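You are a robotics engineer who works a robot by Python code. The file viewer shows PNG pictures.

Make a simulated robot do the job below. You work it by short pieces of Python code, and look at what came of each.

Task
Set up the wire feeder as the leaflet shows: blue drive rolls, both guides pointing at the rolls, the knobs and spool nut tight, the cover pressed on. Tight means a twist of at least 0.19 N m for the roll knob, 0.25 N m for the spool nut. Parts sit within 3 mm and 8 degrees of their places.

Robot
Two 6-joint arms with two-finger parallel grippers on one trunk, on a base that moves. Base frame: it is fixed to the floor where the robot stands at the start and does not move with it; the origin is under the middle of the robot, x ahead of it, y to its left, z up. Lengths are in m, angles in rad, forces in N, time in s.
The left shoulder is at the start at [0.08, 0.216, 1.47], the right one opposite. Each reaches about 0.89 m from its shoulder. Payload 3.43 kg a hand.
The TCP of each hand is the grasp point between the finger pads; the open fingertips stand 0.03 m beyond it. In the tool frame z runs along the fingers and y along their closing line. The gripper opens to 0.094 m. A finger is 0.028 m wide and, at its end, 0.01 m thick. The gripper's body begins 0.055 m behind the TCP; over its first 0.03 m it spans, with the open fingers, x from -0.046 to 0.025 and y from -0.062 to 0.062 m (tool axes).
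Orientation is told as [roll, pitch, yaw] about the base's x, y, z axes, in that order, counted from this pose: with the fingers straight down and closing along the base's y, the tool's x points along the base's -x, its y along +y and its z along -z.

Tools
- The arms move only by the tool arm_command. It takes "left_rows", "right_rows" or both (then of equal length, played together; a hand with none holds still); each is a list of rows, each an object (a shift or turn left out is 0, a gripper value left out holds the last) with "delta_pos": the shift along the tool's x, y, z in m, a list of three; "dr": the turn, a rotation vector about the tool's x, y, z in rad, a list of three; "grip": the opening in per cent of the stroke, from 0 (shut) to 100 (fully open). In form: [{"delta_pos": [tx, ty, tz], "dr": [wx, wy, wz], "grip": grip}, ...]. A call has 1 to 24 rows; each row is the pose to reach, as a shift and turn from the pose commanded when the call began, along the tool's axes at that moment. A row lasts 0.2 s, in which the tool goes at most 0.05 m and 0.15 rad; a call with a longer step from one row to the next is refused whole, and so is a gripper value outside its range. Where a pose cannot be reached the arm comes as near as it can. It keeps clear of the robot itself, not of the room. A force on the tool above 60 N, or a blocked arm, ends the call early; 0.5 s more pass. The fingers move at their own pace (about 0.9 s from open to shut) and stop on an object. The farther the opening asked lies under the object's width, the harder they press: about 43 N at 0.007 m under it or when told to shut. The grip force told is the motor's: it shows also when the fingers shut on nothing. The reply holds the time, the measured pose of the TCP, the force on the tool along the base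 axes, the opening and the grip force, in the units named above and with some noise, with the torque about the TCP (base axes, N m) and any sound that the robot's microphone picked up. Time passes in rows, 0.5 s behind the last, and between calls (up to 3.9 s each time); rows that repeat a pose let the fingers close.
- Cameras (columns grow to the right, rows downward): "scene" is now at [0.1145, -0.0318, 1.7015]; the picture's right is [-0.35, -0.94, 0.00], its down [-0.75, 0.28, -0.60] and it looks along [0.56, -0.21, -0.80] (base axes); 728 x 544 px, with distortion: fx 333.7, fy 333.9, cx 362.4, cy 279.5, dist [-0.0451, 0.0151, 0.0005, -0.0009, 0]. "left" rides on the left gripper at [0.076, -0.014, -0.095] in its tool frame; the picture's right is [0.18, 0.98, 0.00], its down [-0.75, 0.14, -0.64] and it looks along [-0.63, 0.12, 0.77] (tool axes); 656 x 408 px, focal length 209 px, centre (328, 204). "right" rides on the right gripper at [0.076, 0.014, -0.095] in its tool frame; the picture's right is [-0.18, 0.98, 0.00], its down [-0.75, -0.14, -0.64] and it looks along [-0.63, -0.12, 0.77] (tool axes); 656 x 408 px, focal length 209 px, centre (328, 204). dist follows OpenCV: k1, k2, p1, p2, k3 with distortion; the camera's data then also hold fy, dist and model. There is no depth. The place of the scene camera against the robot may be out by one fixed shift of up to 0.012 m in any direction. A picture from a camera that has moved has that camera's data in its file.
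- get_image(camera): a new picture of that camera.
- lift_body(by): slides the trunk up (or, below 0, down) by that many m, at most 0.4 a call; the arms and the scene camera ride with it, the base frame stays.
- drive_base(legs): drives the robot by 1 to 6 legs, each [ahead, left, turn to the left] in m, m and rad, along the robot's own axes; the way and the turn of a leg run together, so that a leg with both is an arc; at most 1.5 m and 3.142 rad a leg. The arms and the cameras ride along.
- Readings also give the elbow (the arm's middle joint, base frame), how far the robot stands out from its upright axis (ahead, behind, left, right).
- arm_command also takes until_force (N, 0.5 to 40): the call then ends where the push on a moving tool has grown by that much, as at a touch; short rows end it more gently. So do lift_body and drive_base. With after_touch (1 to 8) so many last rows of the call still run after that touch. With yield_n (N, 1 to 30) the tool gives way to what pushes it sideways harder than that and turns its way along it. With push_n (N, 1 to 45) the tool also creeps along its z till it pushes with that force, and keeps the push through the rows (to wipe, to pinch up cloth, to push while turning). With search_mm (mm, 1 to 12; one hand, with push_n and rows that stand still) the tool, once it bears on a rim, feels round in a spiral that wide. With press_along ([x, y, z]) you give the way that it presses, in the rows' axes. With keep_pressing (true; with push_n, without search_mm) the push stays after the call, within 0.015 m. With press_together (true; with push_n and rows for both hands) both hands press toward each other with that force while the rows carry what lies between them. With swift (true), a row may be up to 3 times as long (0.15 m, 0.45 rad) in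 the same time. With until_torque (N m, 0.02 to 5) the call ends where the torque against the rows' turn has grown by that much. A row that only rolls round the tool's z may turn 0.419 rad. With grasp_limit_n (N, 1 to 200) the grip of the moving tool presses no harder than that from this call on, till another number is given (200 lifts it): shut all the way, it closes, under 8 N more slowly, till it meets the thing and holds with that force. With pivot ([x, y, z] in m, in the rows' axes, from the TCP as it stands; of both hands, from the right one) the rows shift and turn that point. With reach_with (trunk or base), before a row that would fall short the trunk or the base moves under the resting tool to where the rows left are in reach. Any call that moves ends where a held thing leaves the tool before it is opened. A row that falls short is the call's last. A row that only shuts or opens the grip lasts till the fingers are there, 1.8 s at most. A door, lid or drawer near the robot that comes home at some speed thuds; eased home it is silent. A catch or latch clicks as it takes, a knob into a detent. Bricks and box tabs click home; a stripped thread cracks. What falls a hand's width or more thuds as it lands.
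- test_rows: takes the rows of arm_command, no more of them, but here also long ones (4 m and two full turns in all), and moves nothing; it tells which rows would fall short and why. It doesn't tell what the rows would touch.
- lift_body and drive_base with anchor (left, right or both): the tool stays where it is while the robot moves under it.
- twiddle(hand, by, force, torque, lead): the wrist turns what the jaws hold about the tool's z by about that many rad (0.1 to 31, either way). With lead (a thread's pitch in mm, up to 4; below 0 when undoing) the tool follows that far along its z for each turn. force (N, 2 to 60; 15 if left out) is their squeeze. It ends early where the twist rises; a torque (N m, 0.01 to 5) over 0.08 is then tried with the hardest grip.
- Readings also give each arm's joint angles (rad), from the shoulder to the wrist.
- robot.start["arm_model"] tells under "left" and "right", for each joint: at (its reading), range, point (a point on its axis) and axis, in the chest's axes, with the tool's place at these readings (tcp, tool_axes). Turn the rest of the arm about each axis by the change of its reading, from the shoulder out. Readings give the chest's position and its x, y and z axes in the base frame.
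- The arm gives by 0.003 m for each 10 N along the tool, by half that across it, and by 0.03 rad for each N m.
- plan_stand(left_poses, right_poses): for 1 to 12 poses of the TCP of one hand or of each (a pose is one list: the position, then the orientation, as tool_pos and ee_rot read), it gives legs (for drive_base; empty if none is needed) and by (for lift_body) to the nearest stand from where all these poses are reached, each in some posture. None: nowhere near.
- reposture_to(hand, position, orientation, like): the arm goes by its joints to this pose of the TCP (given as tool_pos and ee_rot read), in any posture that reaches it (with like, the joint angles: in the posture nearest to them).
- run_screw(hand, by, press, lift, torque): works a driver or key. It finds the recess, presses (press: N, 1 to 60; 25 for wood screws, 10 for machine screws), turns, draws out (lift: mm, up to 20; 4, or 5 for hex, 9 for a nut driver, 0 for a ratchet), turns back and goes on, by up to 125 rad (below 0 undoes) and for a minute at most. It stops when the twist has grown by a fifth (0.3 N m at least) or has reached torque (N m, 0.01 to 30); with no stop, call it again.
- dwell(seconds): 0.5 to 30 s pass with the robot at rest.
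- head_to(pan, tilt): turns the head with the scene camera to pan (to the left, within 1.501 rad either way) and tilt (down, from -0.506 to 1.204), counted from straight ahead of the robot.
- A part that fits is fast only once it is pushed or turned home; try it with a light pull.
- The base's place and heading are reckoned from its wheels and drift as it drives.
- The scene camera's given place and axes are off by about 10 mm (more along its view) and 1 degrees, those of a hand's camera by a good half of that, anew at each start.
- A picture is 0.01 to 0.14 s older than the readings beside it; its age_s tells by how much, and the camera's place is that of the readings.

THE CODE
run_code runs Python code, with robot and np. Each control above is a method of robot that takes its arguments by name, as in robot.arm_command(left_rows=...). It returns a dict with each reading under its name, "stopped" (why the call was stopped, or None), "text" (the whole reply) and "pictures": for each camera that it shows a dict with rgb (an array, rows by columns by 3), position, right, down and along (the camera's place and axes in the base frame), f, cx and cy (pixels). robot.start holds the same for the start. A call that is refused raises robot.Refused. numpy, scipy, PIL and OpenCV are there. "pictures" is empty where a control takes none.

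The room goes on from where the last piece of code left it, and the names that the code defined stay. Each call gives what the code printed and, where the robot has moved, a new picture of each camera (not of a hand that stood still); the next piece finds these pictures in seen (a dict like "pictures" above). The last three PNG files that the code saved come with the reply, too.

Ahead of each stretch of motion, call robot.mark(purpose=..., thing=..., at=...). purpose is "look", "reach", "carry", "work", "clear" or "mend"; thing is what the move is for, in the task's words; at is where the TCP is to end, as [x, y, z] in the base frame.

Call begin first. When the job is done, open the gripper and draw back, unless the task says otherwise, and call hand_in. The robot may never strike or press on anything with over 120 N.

Request:
begin()

```text
The code runs in /workdir/runs/start0.
time: 0.0
left_tool_pos: [0.6369, 0.101, 1.1039]
left_ee_rot: [0.001, 0.001, 0.0]
left_contact_force: [0.0, 0.5, 0.0]
left_ft_torque: [0.02, -0.01, 0.01]
left_width: 0.0939
left_finger_force: 0.0
left_joint angles: [-0.204, 0.703, 0.0, 1.272, 0.0, -1.977, 0.202]
left_elbow: [0.3372, 0.1601, 1.2145]
right_tool_pos: [0.3649, -0.3598, 0.9995]
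right_ee_rot: [0.0, -0.001, 0.0]
right_contact_force: [-0.3, -0.9, 0.3]
right_ft_torque: [0.01, 0.05, 0.0]
right_width: 0.094
right_finger_force: 0.0
right_joint angles: [0.469, -0.059, 0.0, 2.063, 0.002, -2.002, -0.468]
right_elbow: [0.0926, -0.2214, 1.1093]
trunk travel left (down, up): [-0.801, 0.039]
robot x, y, heading: [-0.0011, -0.001, -0.001]
stands out: [0.684, 0.332, 0.304, 0.422]
chest position: [0.0003, 0.001, 1.4696]
chest axes: [[1.0, 0.0, -0.0002], [0.0, 1.0, 0.0], [0.0002, 0.0, 1.0]]
head pan, tilt: [-0.36, 0.93]
at 0 s; pictures: scene, right, left
```

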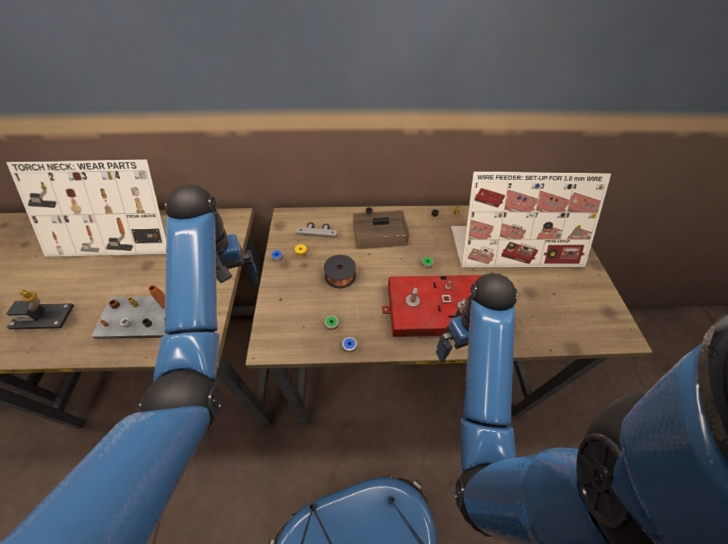

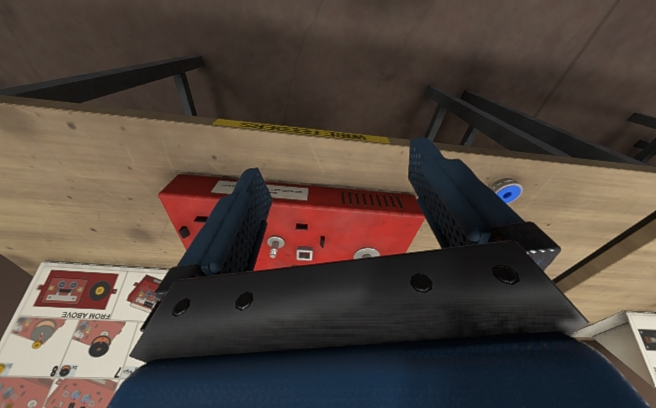

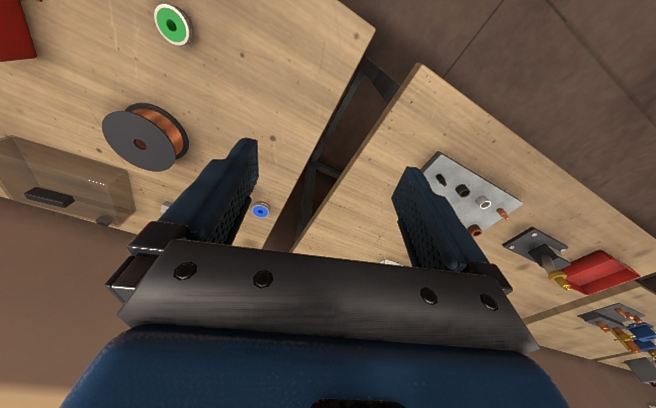

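```python
from PIL import Image
import cv2
print(robot.start.keys())
for k,p in robot.start['pictures'].items():
    print(k,{a:b for a,b in p.items() if a!='rgb'})
print(robot.start['arm_model'])
def crop(img,x0,y0,x1,y1,s,name):
    im=Image.fromarray(img[y0:y1,x0:x1]).resize(((x1-x0)*s,(y1-y0)*s),Image.LANCZOS); im.save(name)
sc=robot.start['pictures']['scene']['rgb']
crop(sc,450,160,620,275,8,'a.png')
crop(sc,250,190,530,370,5,'b.png')
```

```text
dict_keys(['stopped', 'text', 'time', 'left_tool_pos', 'left_ee_rot', 'left_contact_force', 'left_ft_torque', 'left_width', 'left_finger_force', 'left_joint angles', 'left_elbow', 'right_tool_pos', 'right_ee_rot', 'right_contact_force', 'right_ft_torque', 'right_width', 'right_finger_force', 'right_joint angles', 'right_elbow', 'trunk travel left (down, up)', 'robot x, y, heading', 'stands out', 'chest position', 'chest axes', 'head pan, tilt', 'pictures', 'arm_model'])
scene {'position': array([ 0.1145, -0.0318,  1.7015]), 'right': array([-0.3526, -0.9358,  0.    ]), 'down': array([-0.7509,  0.2829, -0.5968]), 'along': array([ 0.5585, -0.2105, -0.8024]), 'f': 333.7, 'cx': 362.4, 'cy': 279.5, 'fy': 333.9, 'dist': array([-0.0451,  0.0151,  0.0005, -0.0009,  0.    ]), 'model': 'radial', 'age_s': 0.035}
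right {'position': array([ 0.2889, -0.3448,  1.0939]), 'right': array([ 1.853e-01,  9.827e-01, -2.000e-04]), 'down': array([ 0.7522, -0.1417,  0.6435]), 'along': array([ 0.6323, -0.1194, -0.7655]), 'f': 208.7, 'cx': 328.0, 'cy': 204.0, 'age_s': 0.032}
left {'position': array([0.5609, 0.0863, 1.1979]), 'right': array([-0.1829,  0.9831, -0.0021]), 'down': array([0.7536, 0.1416, 0.6419]), 'along': array([ 0.6314,  0.1158, -0.7668]), 'f': 208.7, 'cx': 328.0, 'cy': 204.0, 'age_s': 0.047}
{'left': {'at': [-0.20385, 0.70372, 0.0, 1.27287, -0.00035, -1.97676, 0.20298], 'range': [[-1.8675, 1.8675], [-1.15192, 2.16421], [0.0, 0.0], [0.03491, 2.56563], [-2.86234, 2.86234], [-2.00713, 2.00713], [-3.00197, 3.00197]], 'point': [[0.0796, 0.2157, 0.1021], [0.0797, 0.2157, 0.0002], [0.1486, 0.2015, -0.0827], [0.337, 0.1625, -0.2521], [0.4428, 0.1406, -0.246], [0.637, 0.1005, -0.1607], [0.6371, 0.1005, -0.2307]], 'axis': [[-0.0002, 0.0, 1.0], [-0.2025, -0.9793, 0.0], [0.0, 0.0, 0.0], [-0.2025, -0.9793, 0.0], [-0.8996, 0.186, -0.395], [-0.2024, -0.9793, -0.0003], [-0.0003, -0.0003, 1.0]], 'slides': [False, False, False, False, False, False, False], 'tcp': [0.6371, 0.1005, -0.3657], 'tool_axes': [[-1.0, 0.0007, -0.0003], [0.0007, 1.0, 0.0003], [0.0003, 0.0003, -1.0]]}, 'right': {'at': [0.46932, -0.06004, 0.0, 2.06315, 0.00157, -2.00189, -0.46792], 'range': [[-1.8675, 1.8675], [-1.15192, 2.16421], [0.0, 0.0], [0.03491, 2.56563], [-2.86234, 2.86234], [-2.00713, 2.00713], [-3.00197, 3.00197]], 'point': [[0.0796, -0.2156, 0.1021], [0.0797, -0.2156, 0.0002], [0.0739, -0.2126, -0.1083], [0.0933, -0.2224, -0.3638], [0.1894, -0.2712, -0.3548], [0.3643, -0.3599, -0.2642], [0.3644, -0.3598, -0.3342]], 'axis': [[0.0002, 0.0, -1.0], [-0.4523, -0.8918, -0.0001], [0.0, 0.0, 0.0], [-0.4523, -0.8918, -0.0001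], [0.8097, -0.4107, 0.4192], [-0.4518, -0.8921, -0.0014], [0.002, 0.0006, -1.0]], 'slides': [False, False, False, False, False, False, False], 'tcp': [0.3647, -0.3598, -0.4692], 'tool_axes': [[-1.0, 0.0008, -0.002], [0.0008, 1.0, 0.0006], [0.002, 0.0006, -1.0]]}}
at 0 s; pictures: a.png, b.png
```

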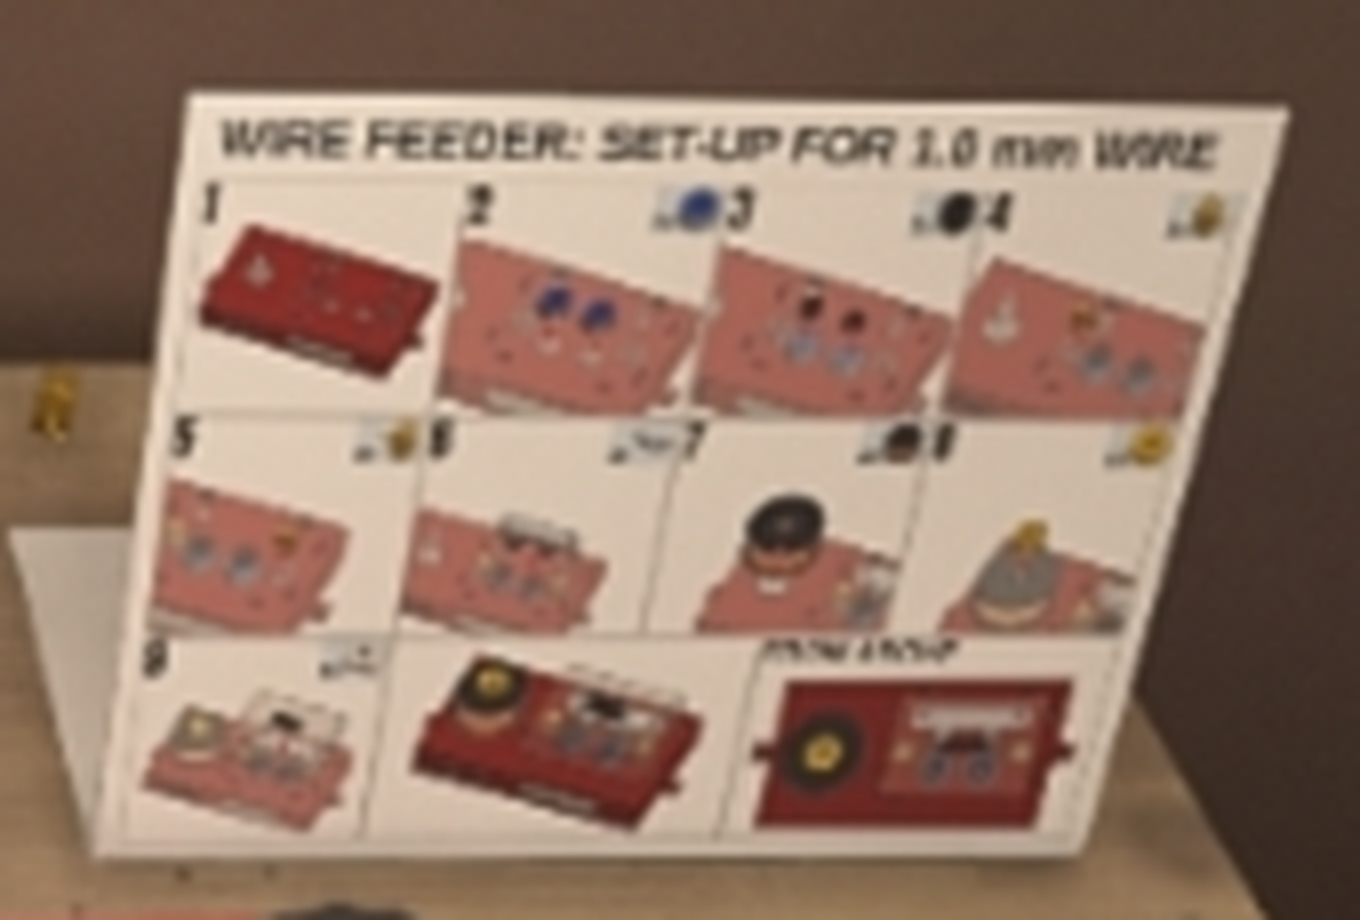

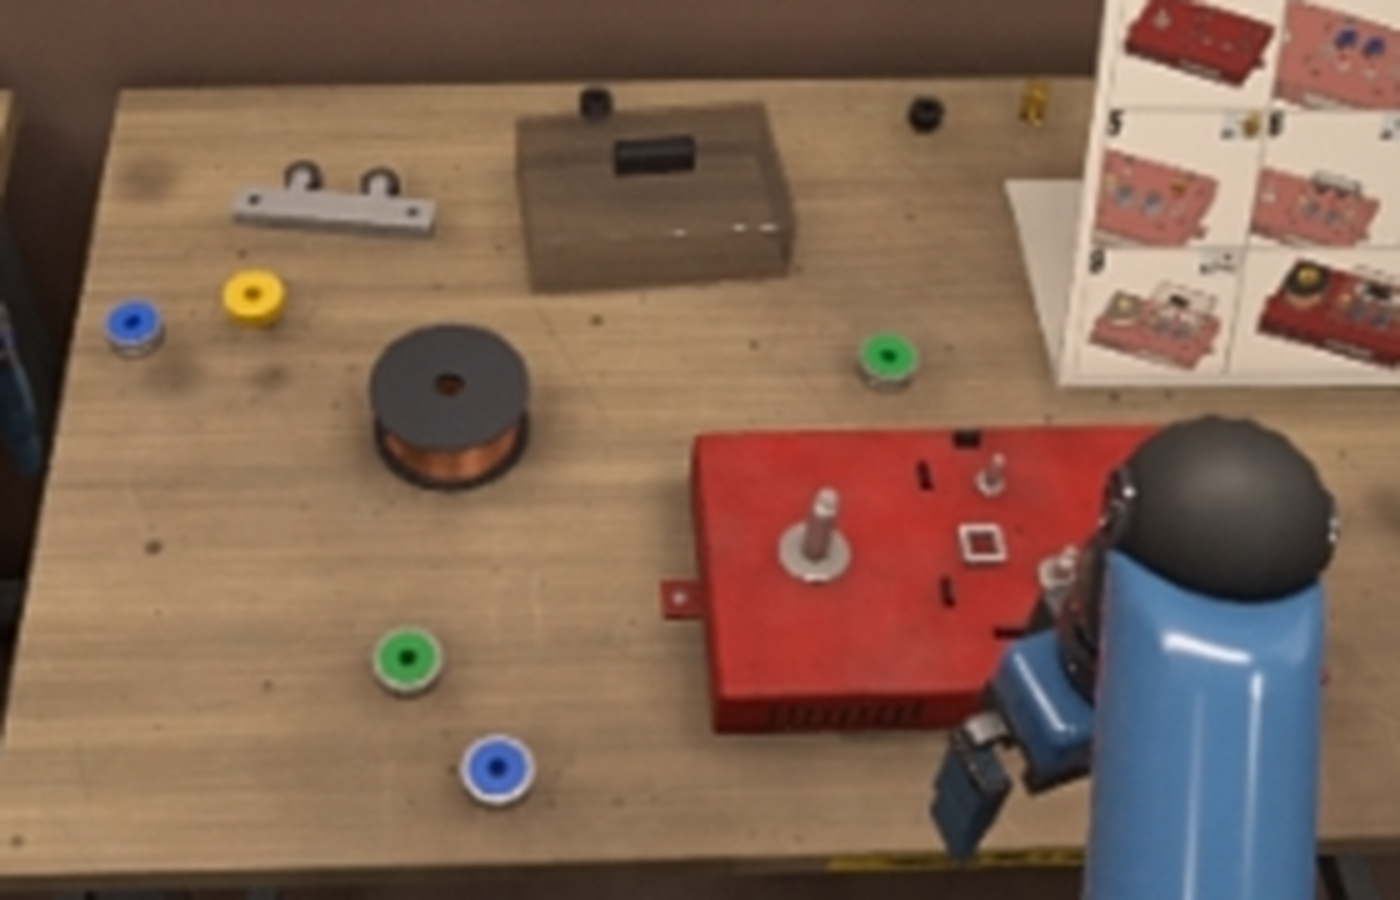

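```python
from scipy.spatial.transform import Rotation as Rot
def grab(cam,n=1):
    ims=[];p=None
    for i in range(n):
        r=robot.get_image(camera=cam)
        p=r['pictures'][cam] if 'pictures' in r else r
        ims.append(p['rgb'].astype(np.float32))
    p=dict(p); p['rgb']=np.clip(np.mean(ims,0)+.5,0,255).astype(np.uint8); return p
r=robot.get_image(camera='scene'); print(r.keys()); print(r['text'])
S=grab('scene',6); Rr=grab('right',6); Lf=grab('left',6)
def ray(p,u,v):
    f=p['f']; fy=p.get('fy',f)
    if 'dist' in p:
        K=np.array([[f,0,p['cx']],[0,fy,p['cy']],[0,0,1]])
        x,y=cv2.undistortPoints(np.array([[[u,v]]],float),K,np.array(p['dist'])).ravel()
    else: x,y=(u-p['cx'])/f,(v-p['cy'])/fy
    d=x*p['right']+y*p['down']+p['along']; return d/np.linalg.norm(d)
def onz(p,u,v,z):
    d=ray(p,u,v); return p['position']+d*(z-p['position'][2])/d[2]
def proj(p,X):
    X=np.atleast_2d(X)-p['position']; c=np.stack([X@p['right'],X@p['down'],X@p['along']],1)
    f=p['f']; fy=p.get('fy',f)
    K=np.array([[f,0,p['cx']],[0,fy,p['cy']],[0,0,1]])
    uv,_=cv2.projectPoints(c,np.zeros(3),np.zeros(3),K,np.array(p.get('dist',np.zeros(5))))
    return uv.reshape(-1,2)
def tri(obs):
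    A=np.zeros((3,3));b=np.zeros(3)
    for p,u,v in obs:
        d=ray(p,u,v);M=np.eye(3)-np.outer(d,d);A+=M;b+=M@p['position']
    X=np.linalg.solve(A,b)
    return X,[np.round(proj(p,X)[0]-[u,v],1) for p,u,v in obs]
np.set_printoptions(precision=4,suppress=True,linewidth=160)
print('green',tri([(S,331.5,321.5),(Lf,173,24)]))
print('blue far',tri([(S,276.5,254.5),(Lf,260,211)]))
print('spool',tri([(S,340,266.8),(Lf,139,144)]))
print('blue near',tri([(S,349.5,343.5),(Rr,508,192)]))
crop(Rr['rgb'][::-1,::-1].copy(),470,0,656,160,7,'a.png')
crop(Rr['rgb'][::-1,::-1].copy(),200,120,520,300,4,'b.png')
crop(S['rgb'],450,160,620,275,8,'c.png')
```

```text
dict_keys(['stopped', 'text', 'taken', 'pictures'])
taken
green (array([ 0.5953, -0.1147,  0.8451]), [array([-0.6,  1.4]), array([-2.7,  2.3])])
blue far (array([ 0.948 , -0.0206,  0.8012]), [array([0.4, 1. ]), array([-0.1,  1.5])])
spool (array([ 0.7668, -0.201 ,  0.8652]), [array([0.1, 0.7]), array([-0.5,  1.2])])
blue near (array([ 0.5002, -0.1396,  0.8703]), [array([-0. ,  0.8]), array([-0.7,  1.6])])
at 0 s; pictures: a.png, b.png, c.png
```

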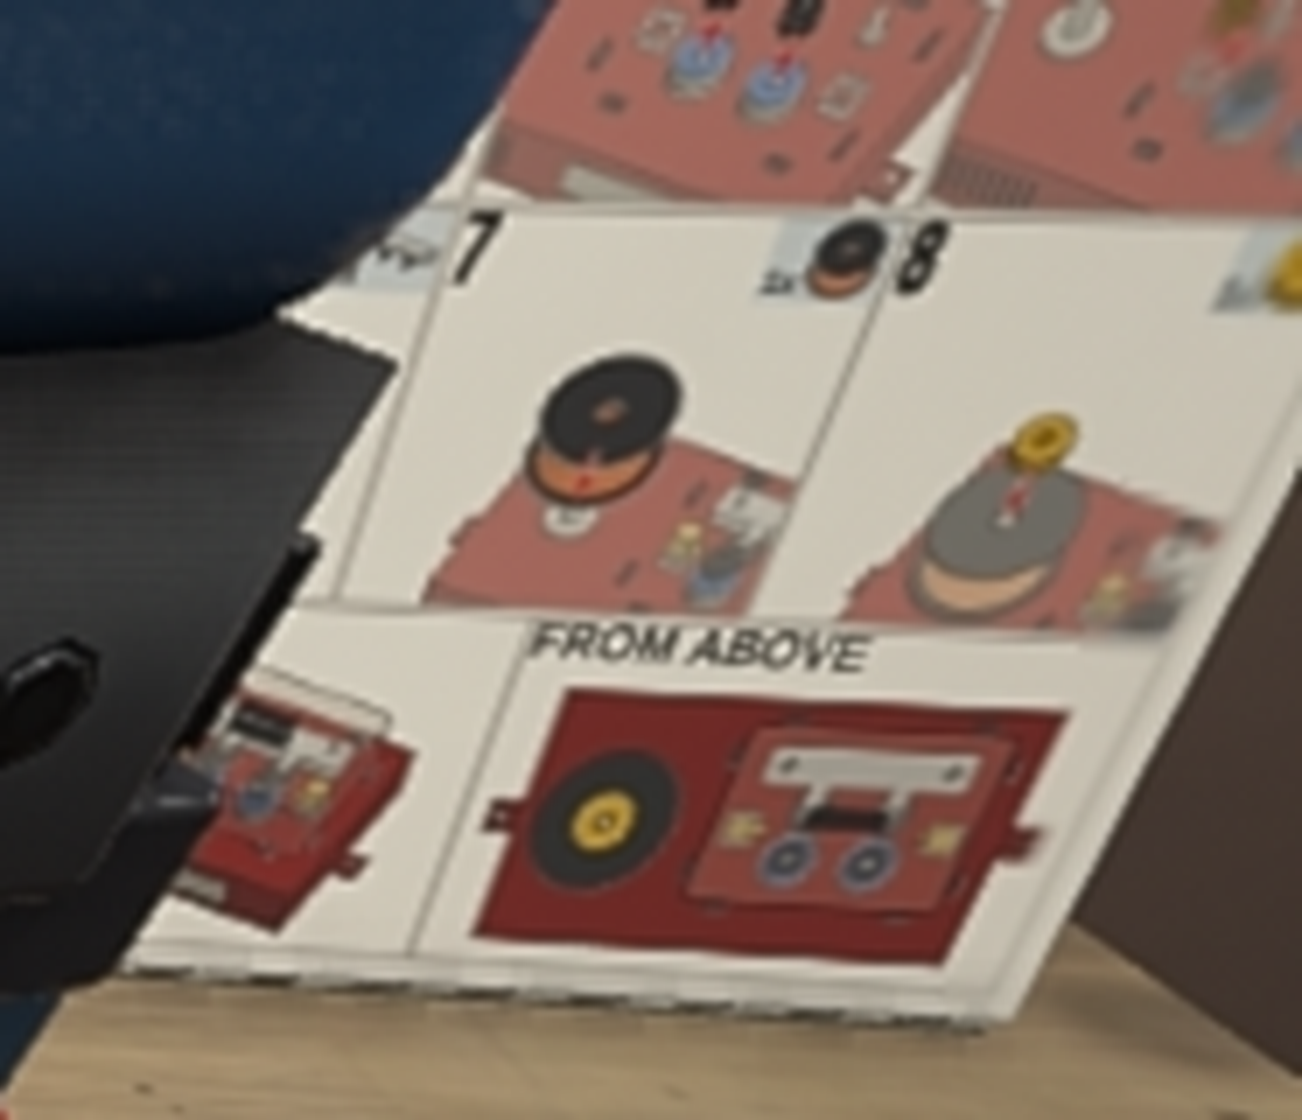

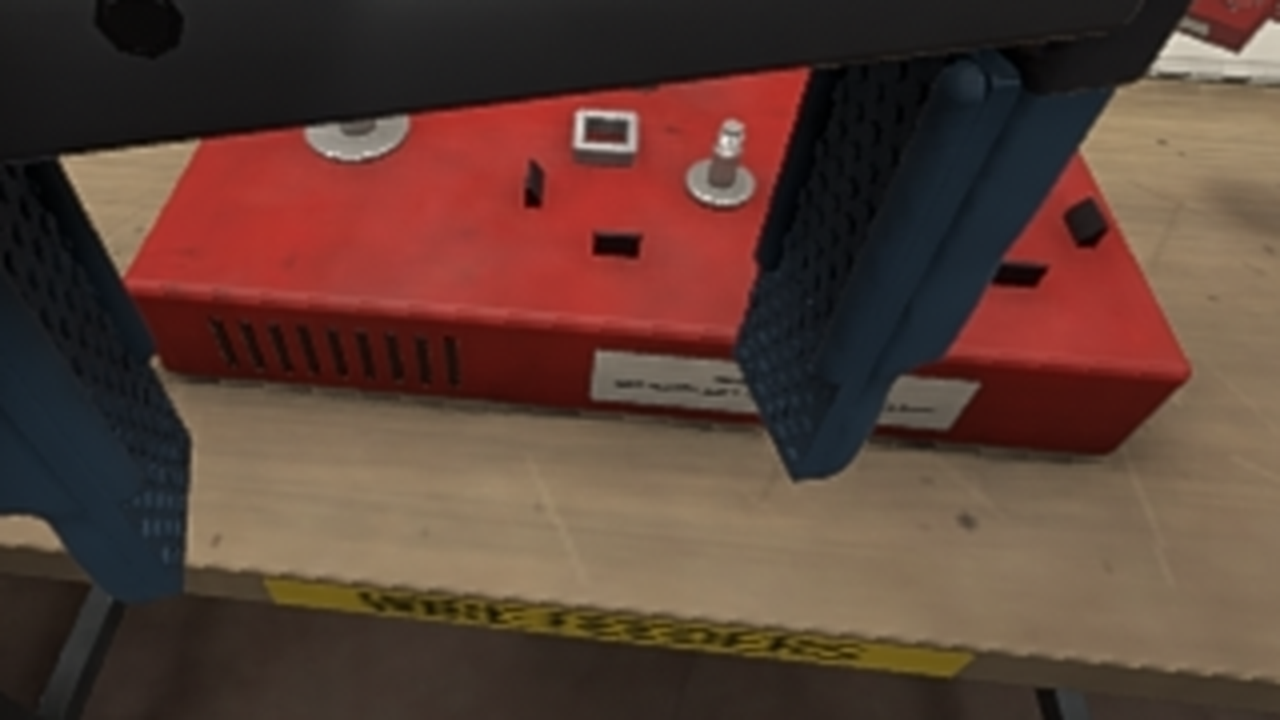

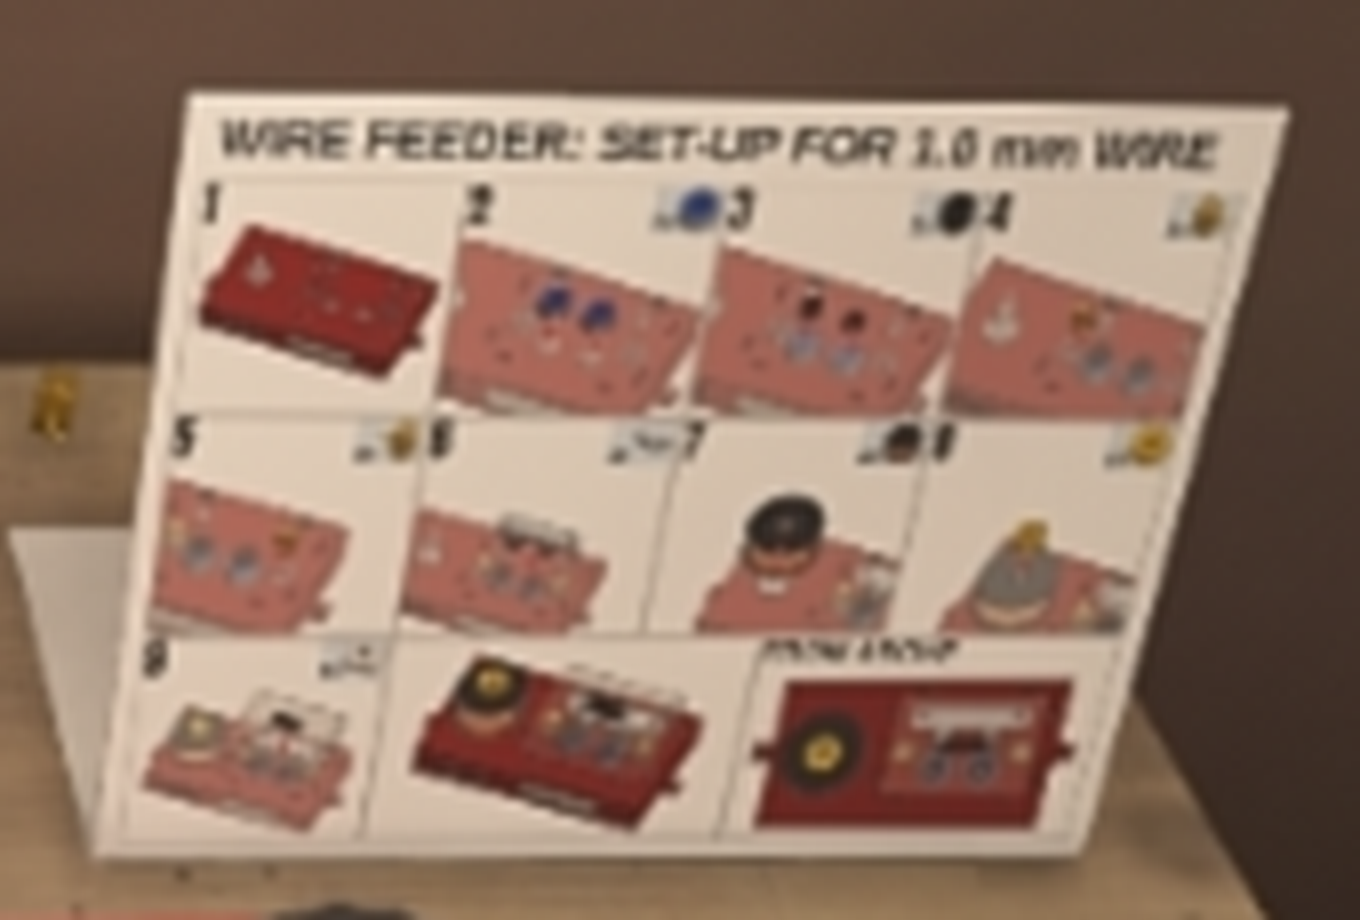

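```python
pts={'blue far':(276.5,254.5,.855),'blue near':(349.5,343.5,.855),'green near':(331.5,321.5,.855),'green far':(427.6,261,.855),'nut':(300.5,248.6,.855),'spool':(340,266.8,.89),
'knobA':(369,210,.855),'knobB':(435,212.6,.855),'guideA':(457,211,.855),'arm':(317,231,.85),'cover handle':(381,221,.92),'spindle base':(413,300,.885),'socketL':(446.4,298.5,.89),'postL':(448,286.5,.885),
'tFL':(246,365,.84),'tFR':(652,352,.84),'tBL':(274,208,.84),'leafL':(462,266.5,.84),'leafR':(585,266,.84),'leafback':(451.5,226,.84),'feedFL':(393,329,.885),'feedBL':(389.5,277.5,.885)}
yaw=-0.36
for k,(u,v,z) in pts.items():
    X=onz(S,u,v,z); c,s=np.cos(yaw),np.sin(yaw)
    print(k,X,' table frame',np.round([c*X[0]+s*X[1],-s*X[0]+c*X[1]],3))
crop(S['rgb'],260,195,480,300,7,'a.png')
crop(Lf['rgb'][::-1,::-1].copy(),360,150,656,408,4,'b.png')
crop(S['rgb'],420,250,670,380,6,'c.png')
```

```text
blue far [ 0.9033 -0.0209  0.855 ]  table frame [0.853 0.299]
blue near [ 0.5096 -0.1426  0.855 ]  table frame [0.527 0.046]
green near [ 0.5936 -0.1169  0.855 ]  table frame [0.597 0.1  ]
green far [ 0.699  -0.4824  0.855 ]  table frame [ 0.824 -0.205]
nut [ 0.9004 -0.1031  0.855 ]  table frame [0.879 0.221]
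spool [ 0.7502 -0.1967  0.89  ]  table frame [0.771 0.08 ]
knobA [ 0.9988 -0.3916  0.855 ]  table frame [ 1.073 -0.015]
knobB [ 0.8993 -0.6175  0.855 ]  table frame [ 1.059 -0.261]
guideA [ 0.8784 -0.6998  0.855 ]  table frame [ 1.069 -0.345]
arm [ 0.9663 -0.1796  0.85  ]  table frame [0.968 0.172]
cover handle [ 0.8657 -0.3818  0.92  ]  table frame [ 0.945 -0.052]
spindle base [ 0.5609 -0.358   0.885 ]  table frame [ 0.651 -0.137]
socketL [ 0.5283 -0.4497  0.89  ]  table frame [ 0.653 -0.235]
postL [ 0.5673 -0.4781  0.885 ]  table frame [ 0.699 -0.248]
tFL [0.5548 0.1403 0.84  ]  table frame [0.47  0.327]
tFR [ 0.1841 -0.9382  0.84  ]  table frame [ 0.503 -0.813]
tBL [ 1.1549 -0.0604  0.84  ]  table frame [1.102 0.35 ]
leafL [ 0.6477 -0.5872  0.84  ]  table frame [ 0.813 -0.321]
leafR [ 0.5019 -0.9833  0.84  ]  table frame [ 0.816 -0.743]
leafback [ 0.8278 -0.6505  0.84  ]  table frame [ 1.004 -0.317]
feedFL [ 0.4945 -0.265   0.885 ]  table frame [ 0.556 -0.074]
feedBL [ 0.6607 -0.3264  0.885 ]  table frame [ 0.733 -0.073]
at 0 s; pictures: a.png, b.png, c.png
```

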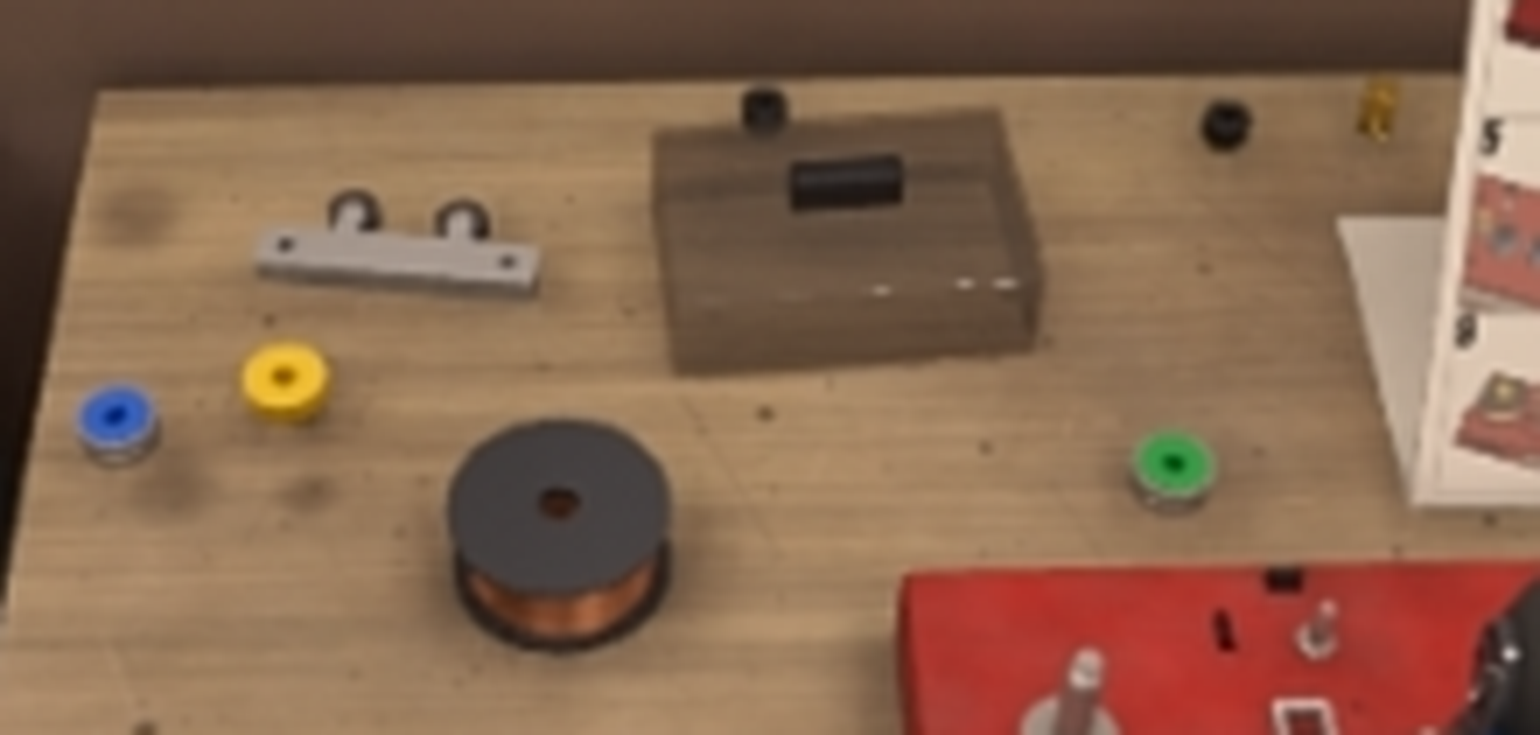

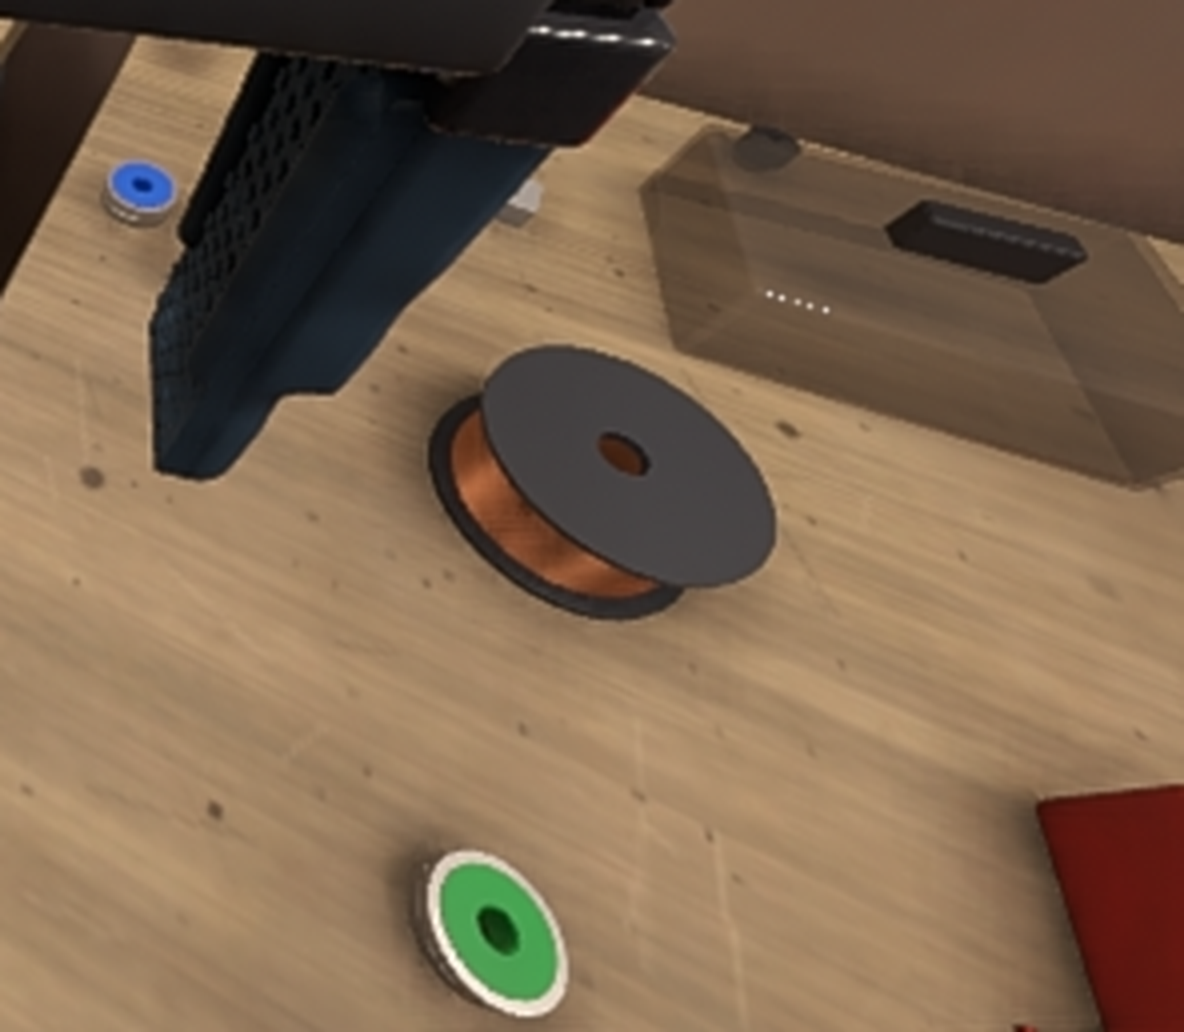

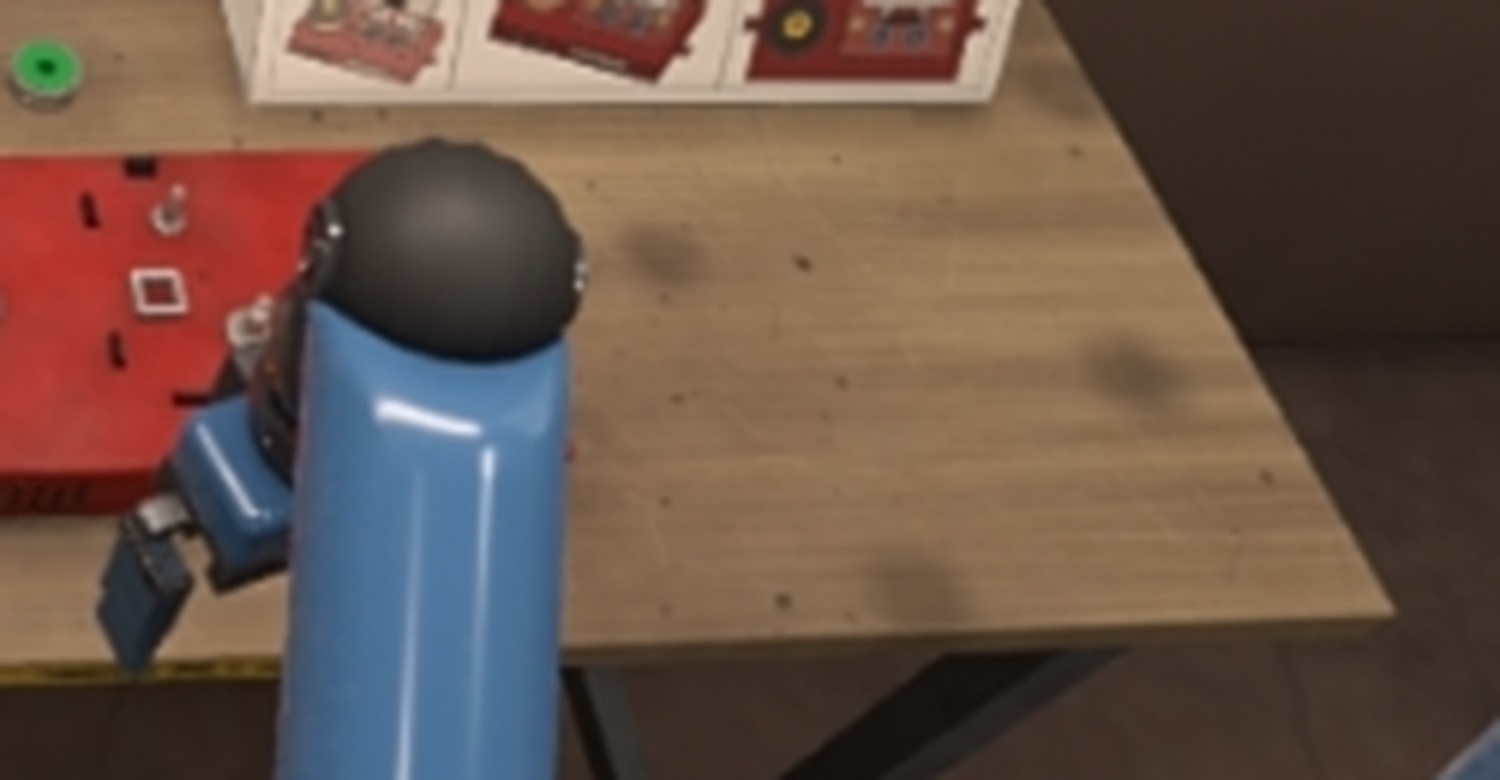

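```python
robot.mark(purpose='look',thing='room in front of the wire feeder table',at=[0.365,-0.36,1.0])
r=robot.head_to(pan=-0.1,tilt=1.2)
print(r['text'])
S2=grab('scene',4)
Image.fromarray(S2['rgb']).resize((1456,1088),Image.LANCZOS).save('a.png')
```

```text
time: 1.2
left_tool_pos: [0.6368, 0.101, 1.1039]
left_ee_rot: [0.001, 0.001, 0.0]
left_contact_force: [-0.4, 0.2, -0.1]
left_ft_torque: [0.03, 0.01, -0.01]
left_width: 0.0939
left_finger_force: 0.1
left_joint angles: [-0.204, 0.703, 0.0, 1.272, 0.0, -1.977, 0.202]
left_elbow: [0.3372, 0.1601, 1.2145]
right_tool_pos: [0.3649, -0.3597, 0.9995]
right_ee_rot: [0.0, -0.001, 0.0]
right_contact_force: [-0.3, 0.2, 0.9]
right_ft_torque: [-0.01, 0.0, 0.05]
right_width: 0.094
right_finger_force: 0.0
right_joint angles: [0.469, -0.059, 0.0, 2.063, 0.002, -2.002, -0.468]
right_elbow: [0.0926, -0.2214, 1.1093]
trunk travel left (down, up): [-0.801, 0.039]
robot x, y, heading: [-0.0011, -0.001, -0.001]
stands out: [0.684, 0.332, 0.304, 0.422]
chest position: [0.0002, 0.0011, 1.4696]
chest axes: [[1.0, 0.0, -0.0001], [0.0, 1.0, 0.0], [0.0001, 0.0, 1.0]]
head pan, tilt: [-0.098, 1.199]
at 1 s; pictures: scene, a.png
```

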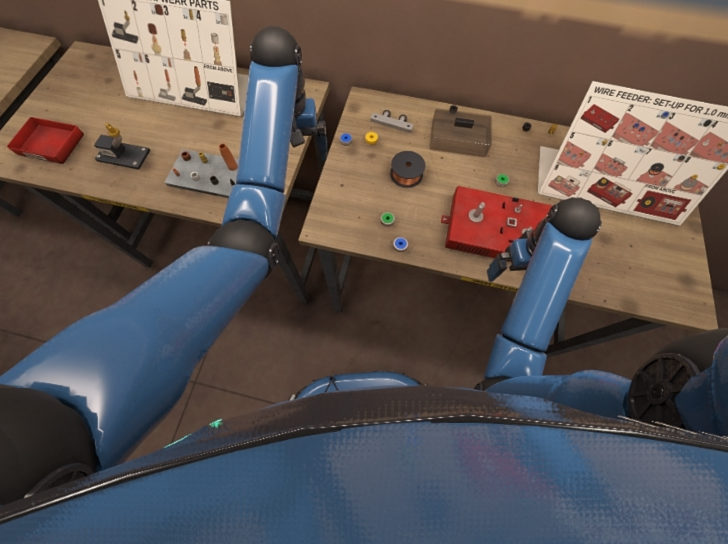

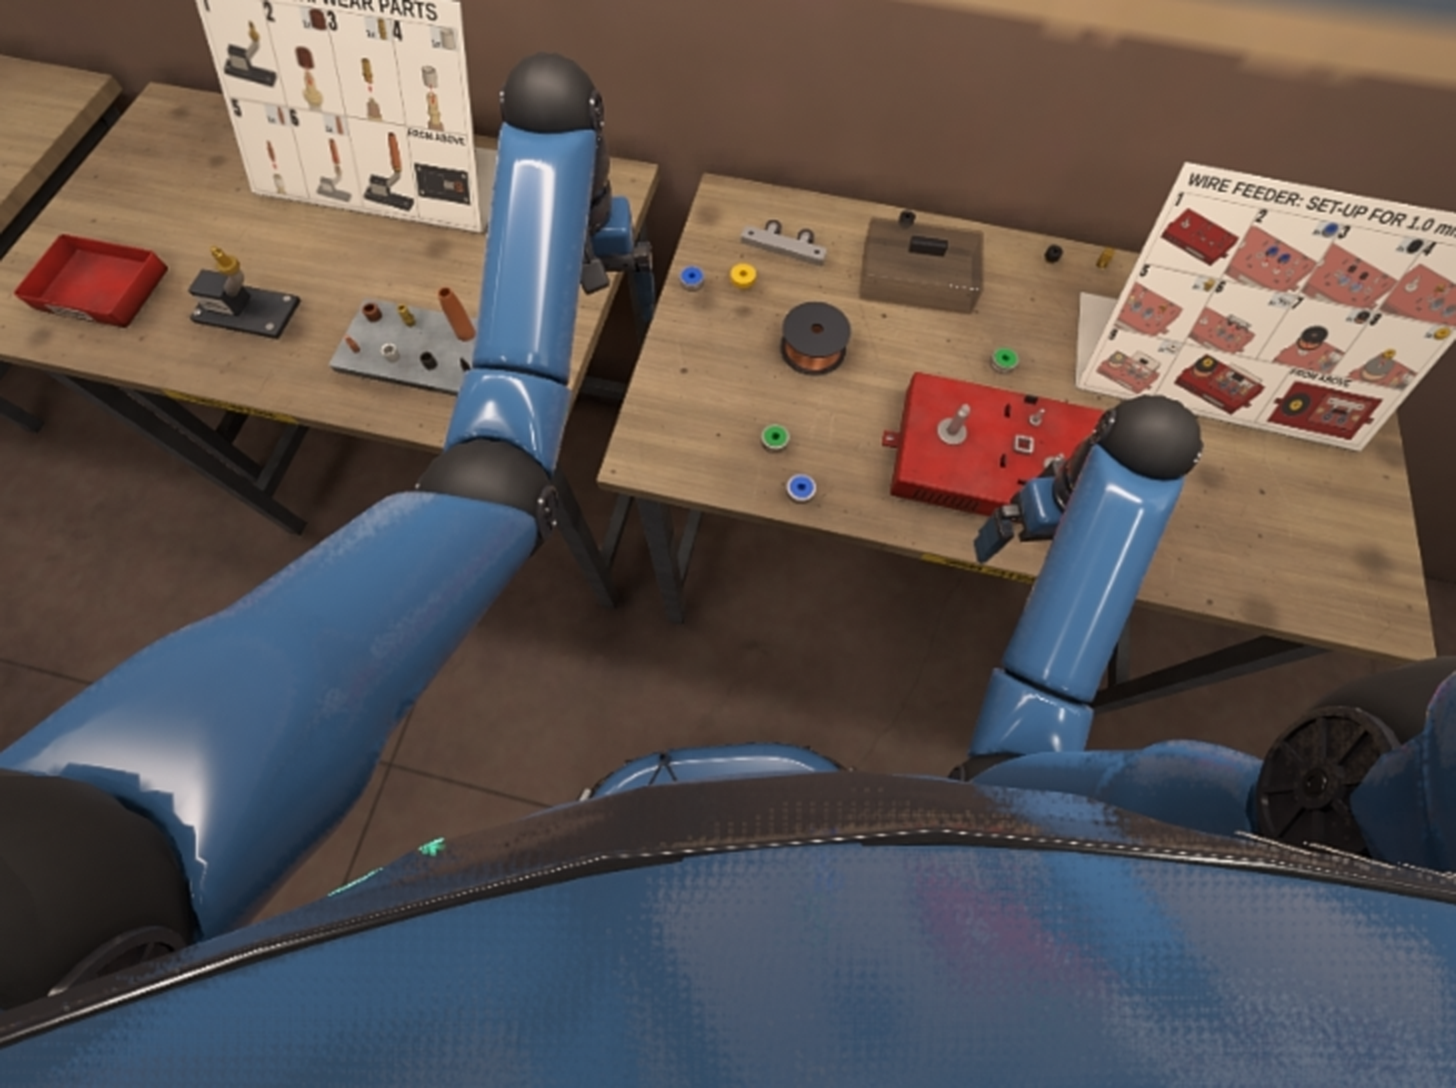

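```python
print({a:b for a,b in S2.items() if a!='rgb'})
def tf(X,yaw=-0.335):
    c,s=np.cos(yaw),np.sin(yaw); return np.round([c*X[0]+s*X[1],-s*X[0]+c*X[1],X[2]],3)
for z in (1.5,1.2,.85,.3): print('chest edge',z,onz(S2,400,387,z))
for z in (.1,.2,.3,.4): print('base nose',z,onz(S2,370,372,z),onz(S,380,478,z), onz(S,275,540,z), onz(S,436,520,z))
print('foot L',tf(onz(S2,337,311,0)),tf(onz(S,302,422,0)),'foot R',tf(onz(S2,548,353,0)),tf(onz(S,512,413,0)))
print('corners',tf(onz(S2,299,240,.84)),tf(onz(S2,717,328,.84)),tf(onz(S2,352,87,.84)))
for z in (1.0,1.05,1.1,1.15): print('leaf top',z,tf(onz(S,473.5,171.5,z)),tf(onz(S,611,173,z)))
print(tf(onz(S,462,266.5,.84)),tf(onz(S,585,266,.84)),tf(onz(S,451.5,226,.84)))
for k,(u,v,z) in pts.items(): print(k,tf(onz(S,u,v,z)))
def pose_tf(x,y,z,yaw=0):
    c,s=np.cos(-.335),np.sin(-.335); return [c*x-s*y,s*x+c*y,z,0,0,-.335+yaw]
r=robot.plan_stand(left_poses=[pose_tf(1.07,-.04,.865),pose_tf(.86,.28,.865)],right_poses=[pose_tf(1.05,-.29,.865),pose_tf(.63,-.3,.92)])
print(r['text'])
```

```text
{'position': array([ 0.0957, -0.0065,  1.6805]), 'right': array([-0.0984, -0.9952,  0.    ]), 'down': array([-0.9274,  0.0917, -0.3627]), 'along': array([ 0.361 , -0.0357, -0.9319]), 'f': 333.7, 'cx': 362.4, 'cy': 279.5, 'fy': 333.9, 'dist': array([-0.0451,  0.0151,  0.0005, -0.0009,  0.    ]), 'model': 'radial', 'age_s': 0.045}
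chest edge 1.5 [ 0.1043 -0.0269  1.5   ]
chest edge 1.2 [ 0.1185 -0.0609  1.2   ]
chest edge 0.85 [ 0.1351 -0.1006  0.85  ]
chest edge 0.3 [ 0.1613 -0.1629  0.3   ]
base nose 0.1 [ 0.2503 -0.057   0.1   ] [ 0.2343 -0.1563  0.1   ] [0.1814 0.3008 0.1   ] [ 0.0198 -0.3076  0.1   ]
base nose 0.2 [ 0.2406 -0.0538  0.2   ] [ 0.2268 -0.1485  0.2   ] [0.1772 0.2801 0.2   ] [ 0.0257 -0.2904  0.2   ]
base nose 0.3 [ 0.2308 -0.0507  0.3   ] [ 0.2193 -0.1408  0.3   ] [0.173  0.2593 0.3   ] [ 0.0316 -0.2732  0.3   ]
base nose 0.4 [ 0.221  -0.0475  0.4   ] [ 0.2119 -0.133   0.4   ] [0.1688 0.2385 0.4   ] [ 0.0375 -0.2559  0.4   ]
foot L [0.526 0.266 0.   ] [0.53 0.29 0.  ] foot R [ 0.562 -0.826  0.   ] [ 0.542 -0.745  0.   ]
corners [0.485 0.305 0.84 ] [ 0.497 -0.843  0.84 ] [1.115 0.309 0.84 ]
leaf top 1.0 [ 1.101 -0.406  1.   ] [ 1.09  -0.902  1.   ]
leaf top 1.05 [ 1.031 -0.377  1.05 ] [ 1.021 -0.837  1.05 ]
leaf top 1.1 [ 0.961 -0.347  1.1  ] [ 0.951 -0.772  1.1  ]
leaf top 1.15 [ 0.891 -0.318  1.15 ] [ 0.882 -0.708  1.15 ]
[ 0.805 -0.342  0.84 ] [ 0.797 -0.764  0.84 ] [ 0.996 -0.342  0.84 ]
blue far [0.86  0.277 0.855]
blue near [0.528 0.033 0.855]
green near [0.599 0.085 0.855]
green far [ 0.819 -0.226  0.855]
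nut [0.884 0.199 0.855]
spool [0.773 0.061 0.89 ]
knobA [ 1.072 -0.041  0.855]
knobB [ 1.052 -0.287  0.855]
guideA [ 1.06  -0.372  0.855]
arm [0.972 0.148 0.85 ]
cover handle [ 0.943 -0.076  0.92 ]
spindle base [ 0.647 -0.154  0.885]
socketL [ 0.647 -0.251  0.89 ]
postL [ 0.693 -0.265  0.885]
tFL [0.478 0.315 0.84 ]
tFR [ 0.482 -0.826  0.84 ]
tBL [1.111 0.323 0.84 ]
leafL [ 0.805 -0.342  0.84 ]
leafR [ 0.797 -0.764  0.84 ]
leafback [ 0.996 -0.342  0.84 ]
feedFL [ 0.554 -0.088  0.885]
feedBL [ 0.731 -0.091  0.885]
legs: None
by: None
at 1 s; pictures: scene
```

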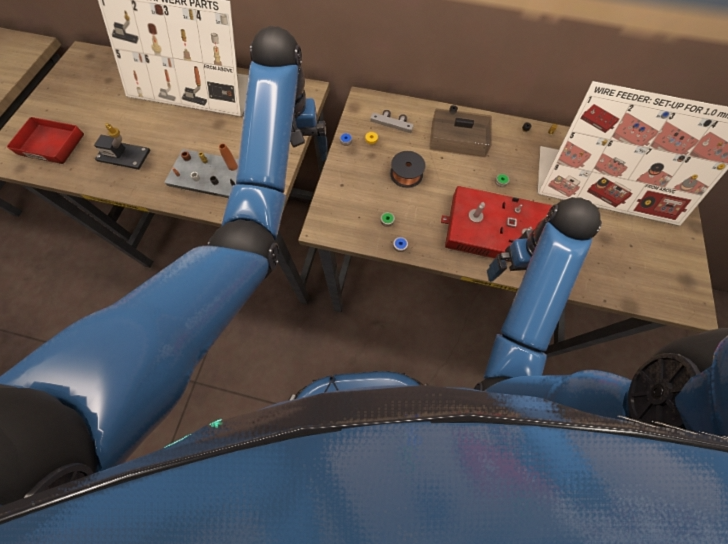

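```python
R0=np.diag([-1.,1,-1])
def Rm(rpy): return Rot.from_euler('xyz',rpy).as_matrix()@R0
def rpy_of(R): return Rot.from_matrix(R@R0).as_euler('xyz')
cur=robot.dwell  # placeholder, not called
st=robot.start
def rel(p0,R0_,p,R):
    return {'delta_pos':(R0_.T@(np.array(p)-p0)).tolist(),'dr':Rot.from_matrix(R0_.T@R).as_rotvec().tolist()}
p0=np.array(st['right_tool_pos']);Rr0=Rm(st['right_ee_rot'])
for y in (0.0,-0.1,-0.2):
    rows=[rel(p0,Rr0,[x,y,0.8],Rm([0,0,0])) for x in np.arange(0.3,-0.21,-0.04)]
    r=robot.test_rows(right_rows=rows); print(y,r['text'],'\n')
print(r.keys())
```

```text
0.0 right hand would fall short: row 4, 5, 6, 7, 8, 9, 10, 11, 12, 13 (row 4: the arm would meet the robot's body; short by 0.019 m and 0.0 rad; no clear posture reaches the last pose from here; it does with the base -0.212 m ahead and 0.212 to the left; with reach_with the robot looks for a place from which the rows are in reach) 

-0.1 right hand would fall short: row 4, 5, 6, 7, 8, 9, 10, 11, 12, 13 (row 4: the arm would meet the robot's body; short by 0.019 m and 0.0 rad; no clear posture reaches the last pose from here; it does with the base -0.141 m ahead and 0.141 to the left; with reach_with the robot looks for a place from which the rows are in reach) 

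-0.2 right hand would fall short: row 7, 8, 9, 10, 11, 12, 13 (row 7: the arm can't take that pose from this posture; short by 0.016 m and 0.0 rad; no clear posture reaches the last pose from here; it does with the base -0.1 m ahead and 0.0 to the left; it does with the tool turned by [0.0, 0.524, 0.0] rad about the base axes; with reach_with the robot looks for a place from which the rows are in reach) 

dict_keys(['stopped', 'text', 'right hand would fall short', 'pictures'])
at 1 s; pictures: scene
```

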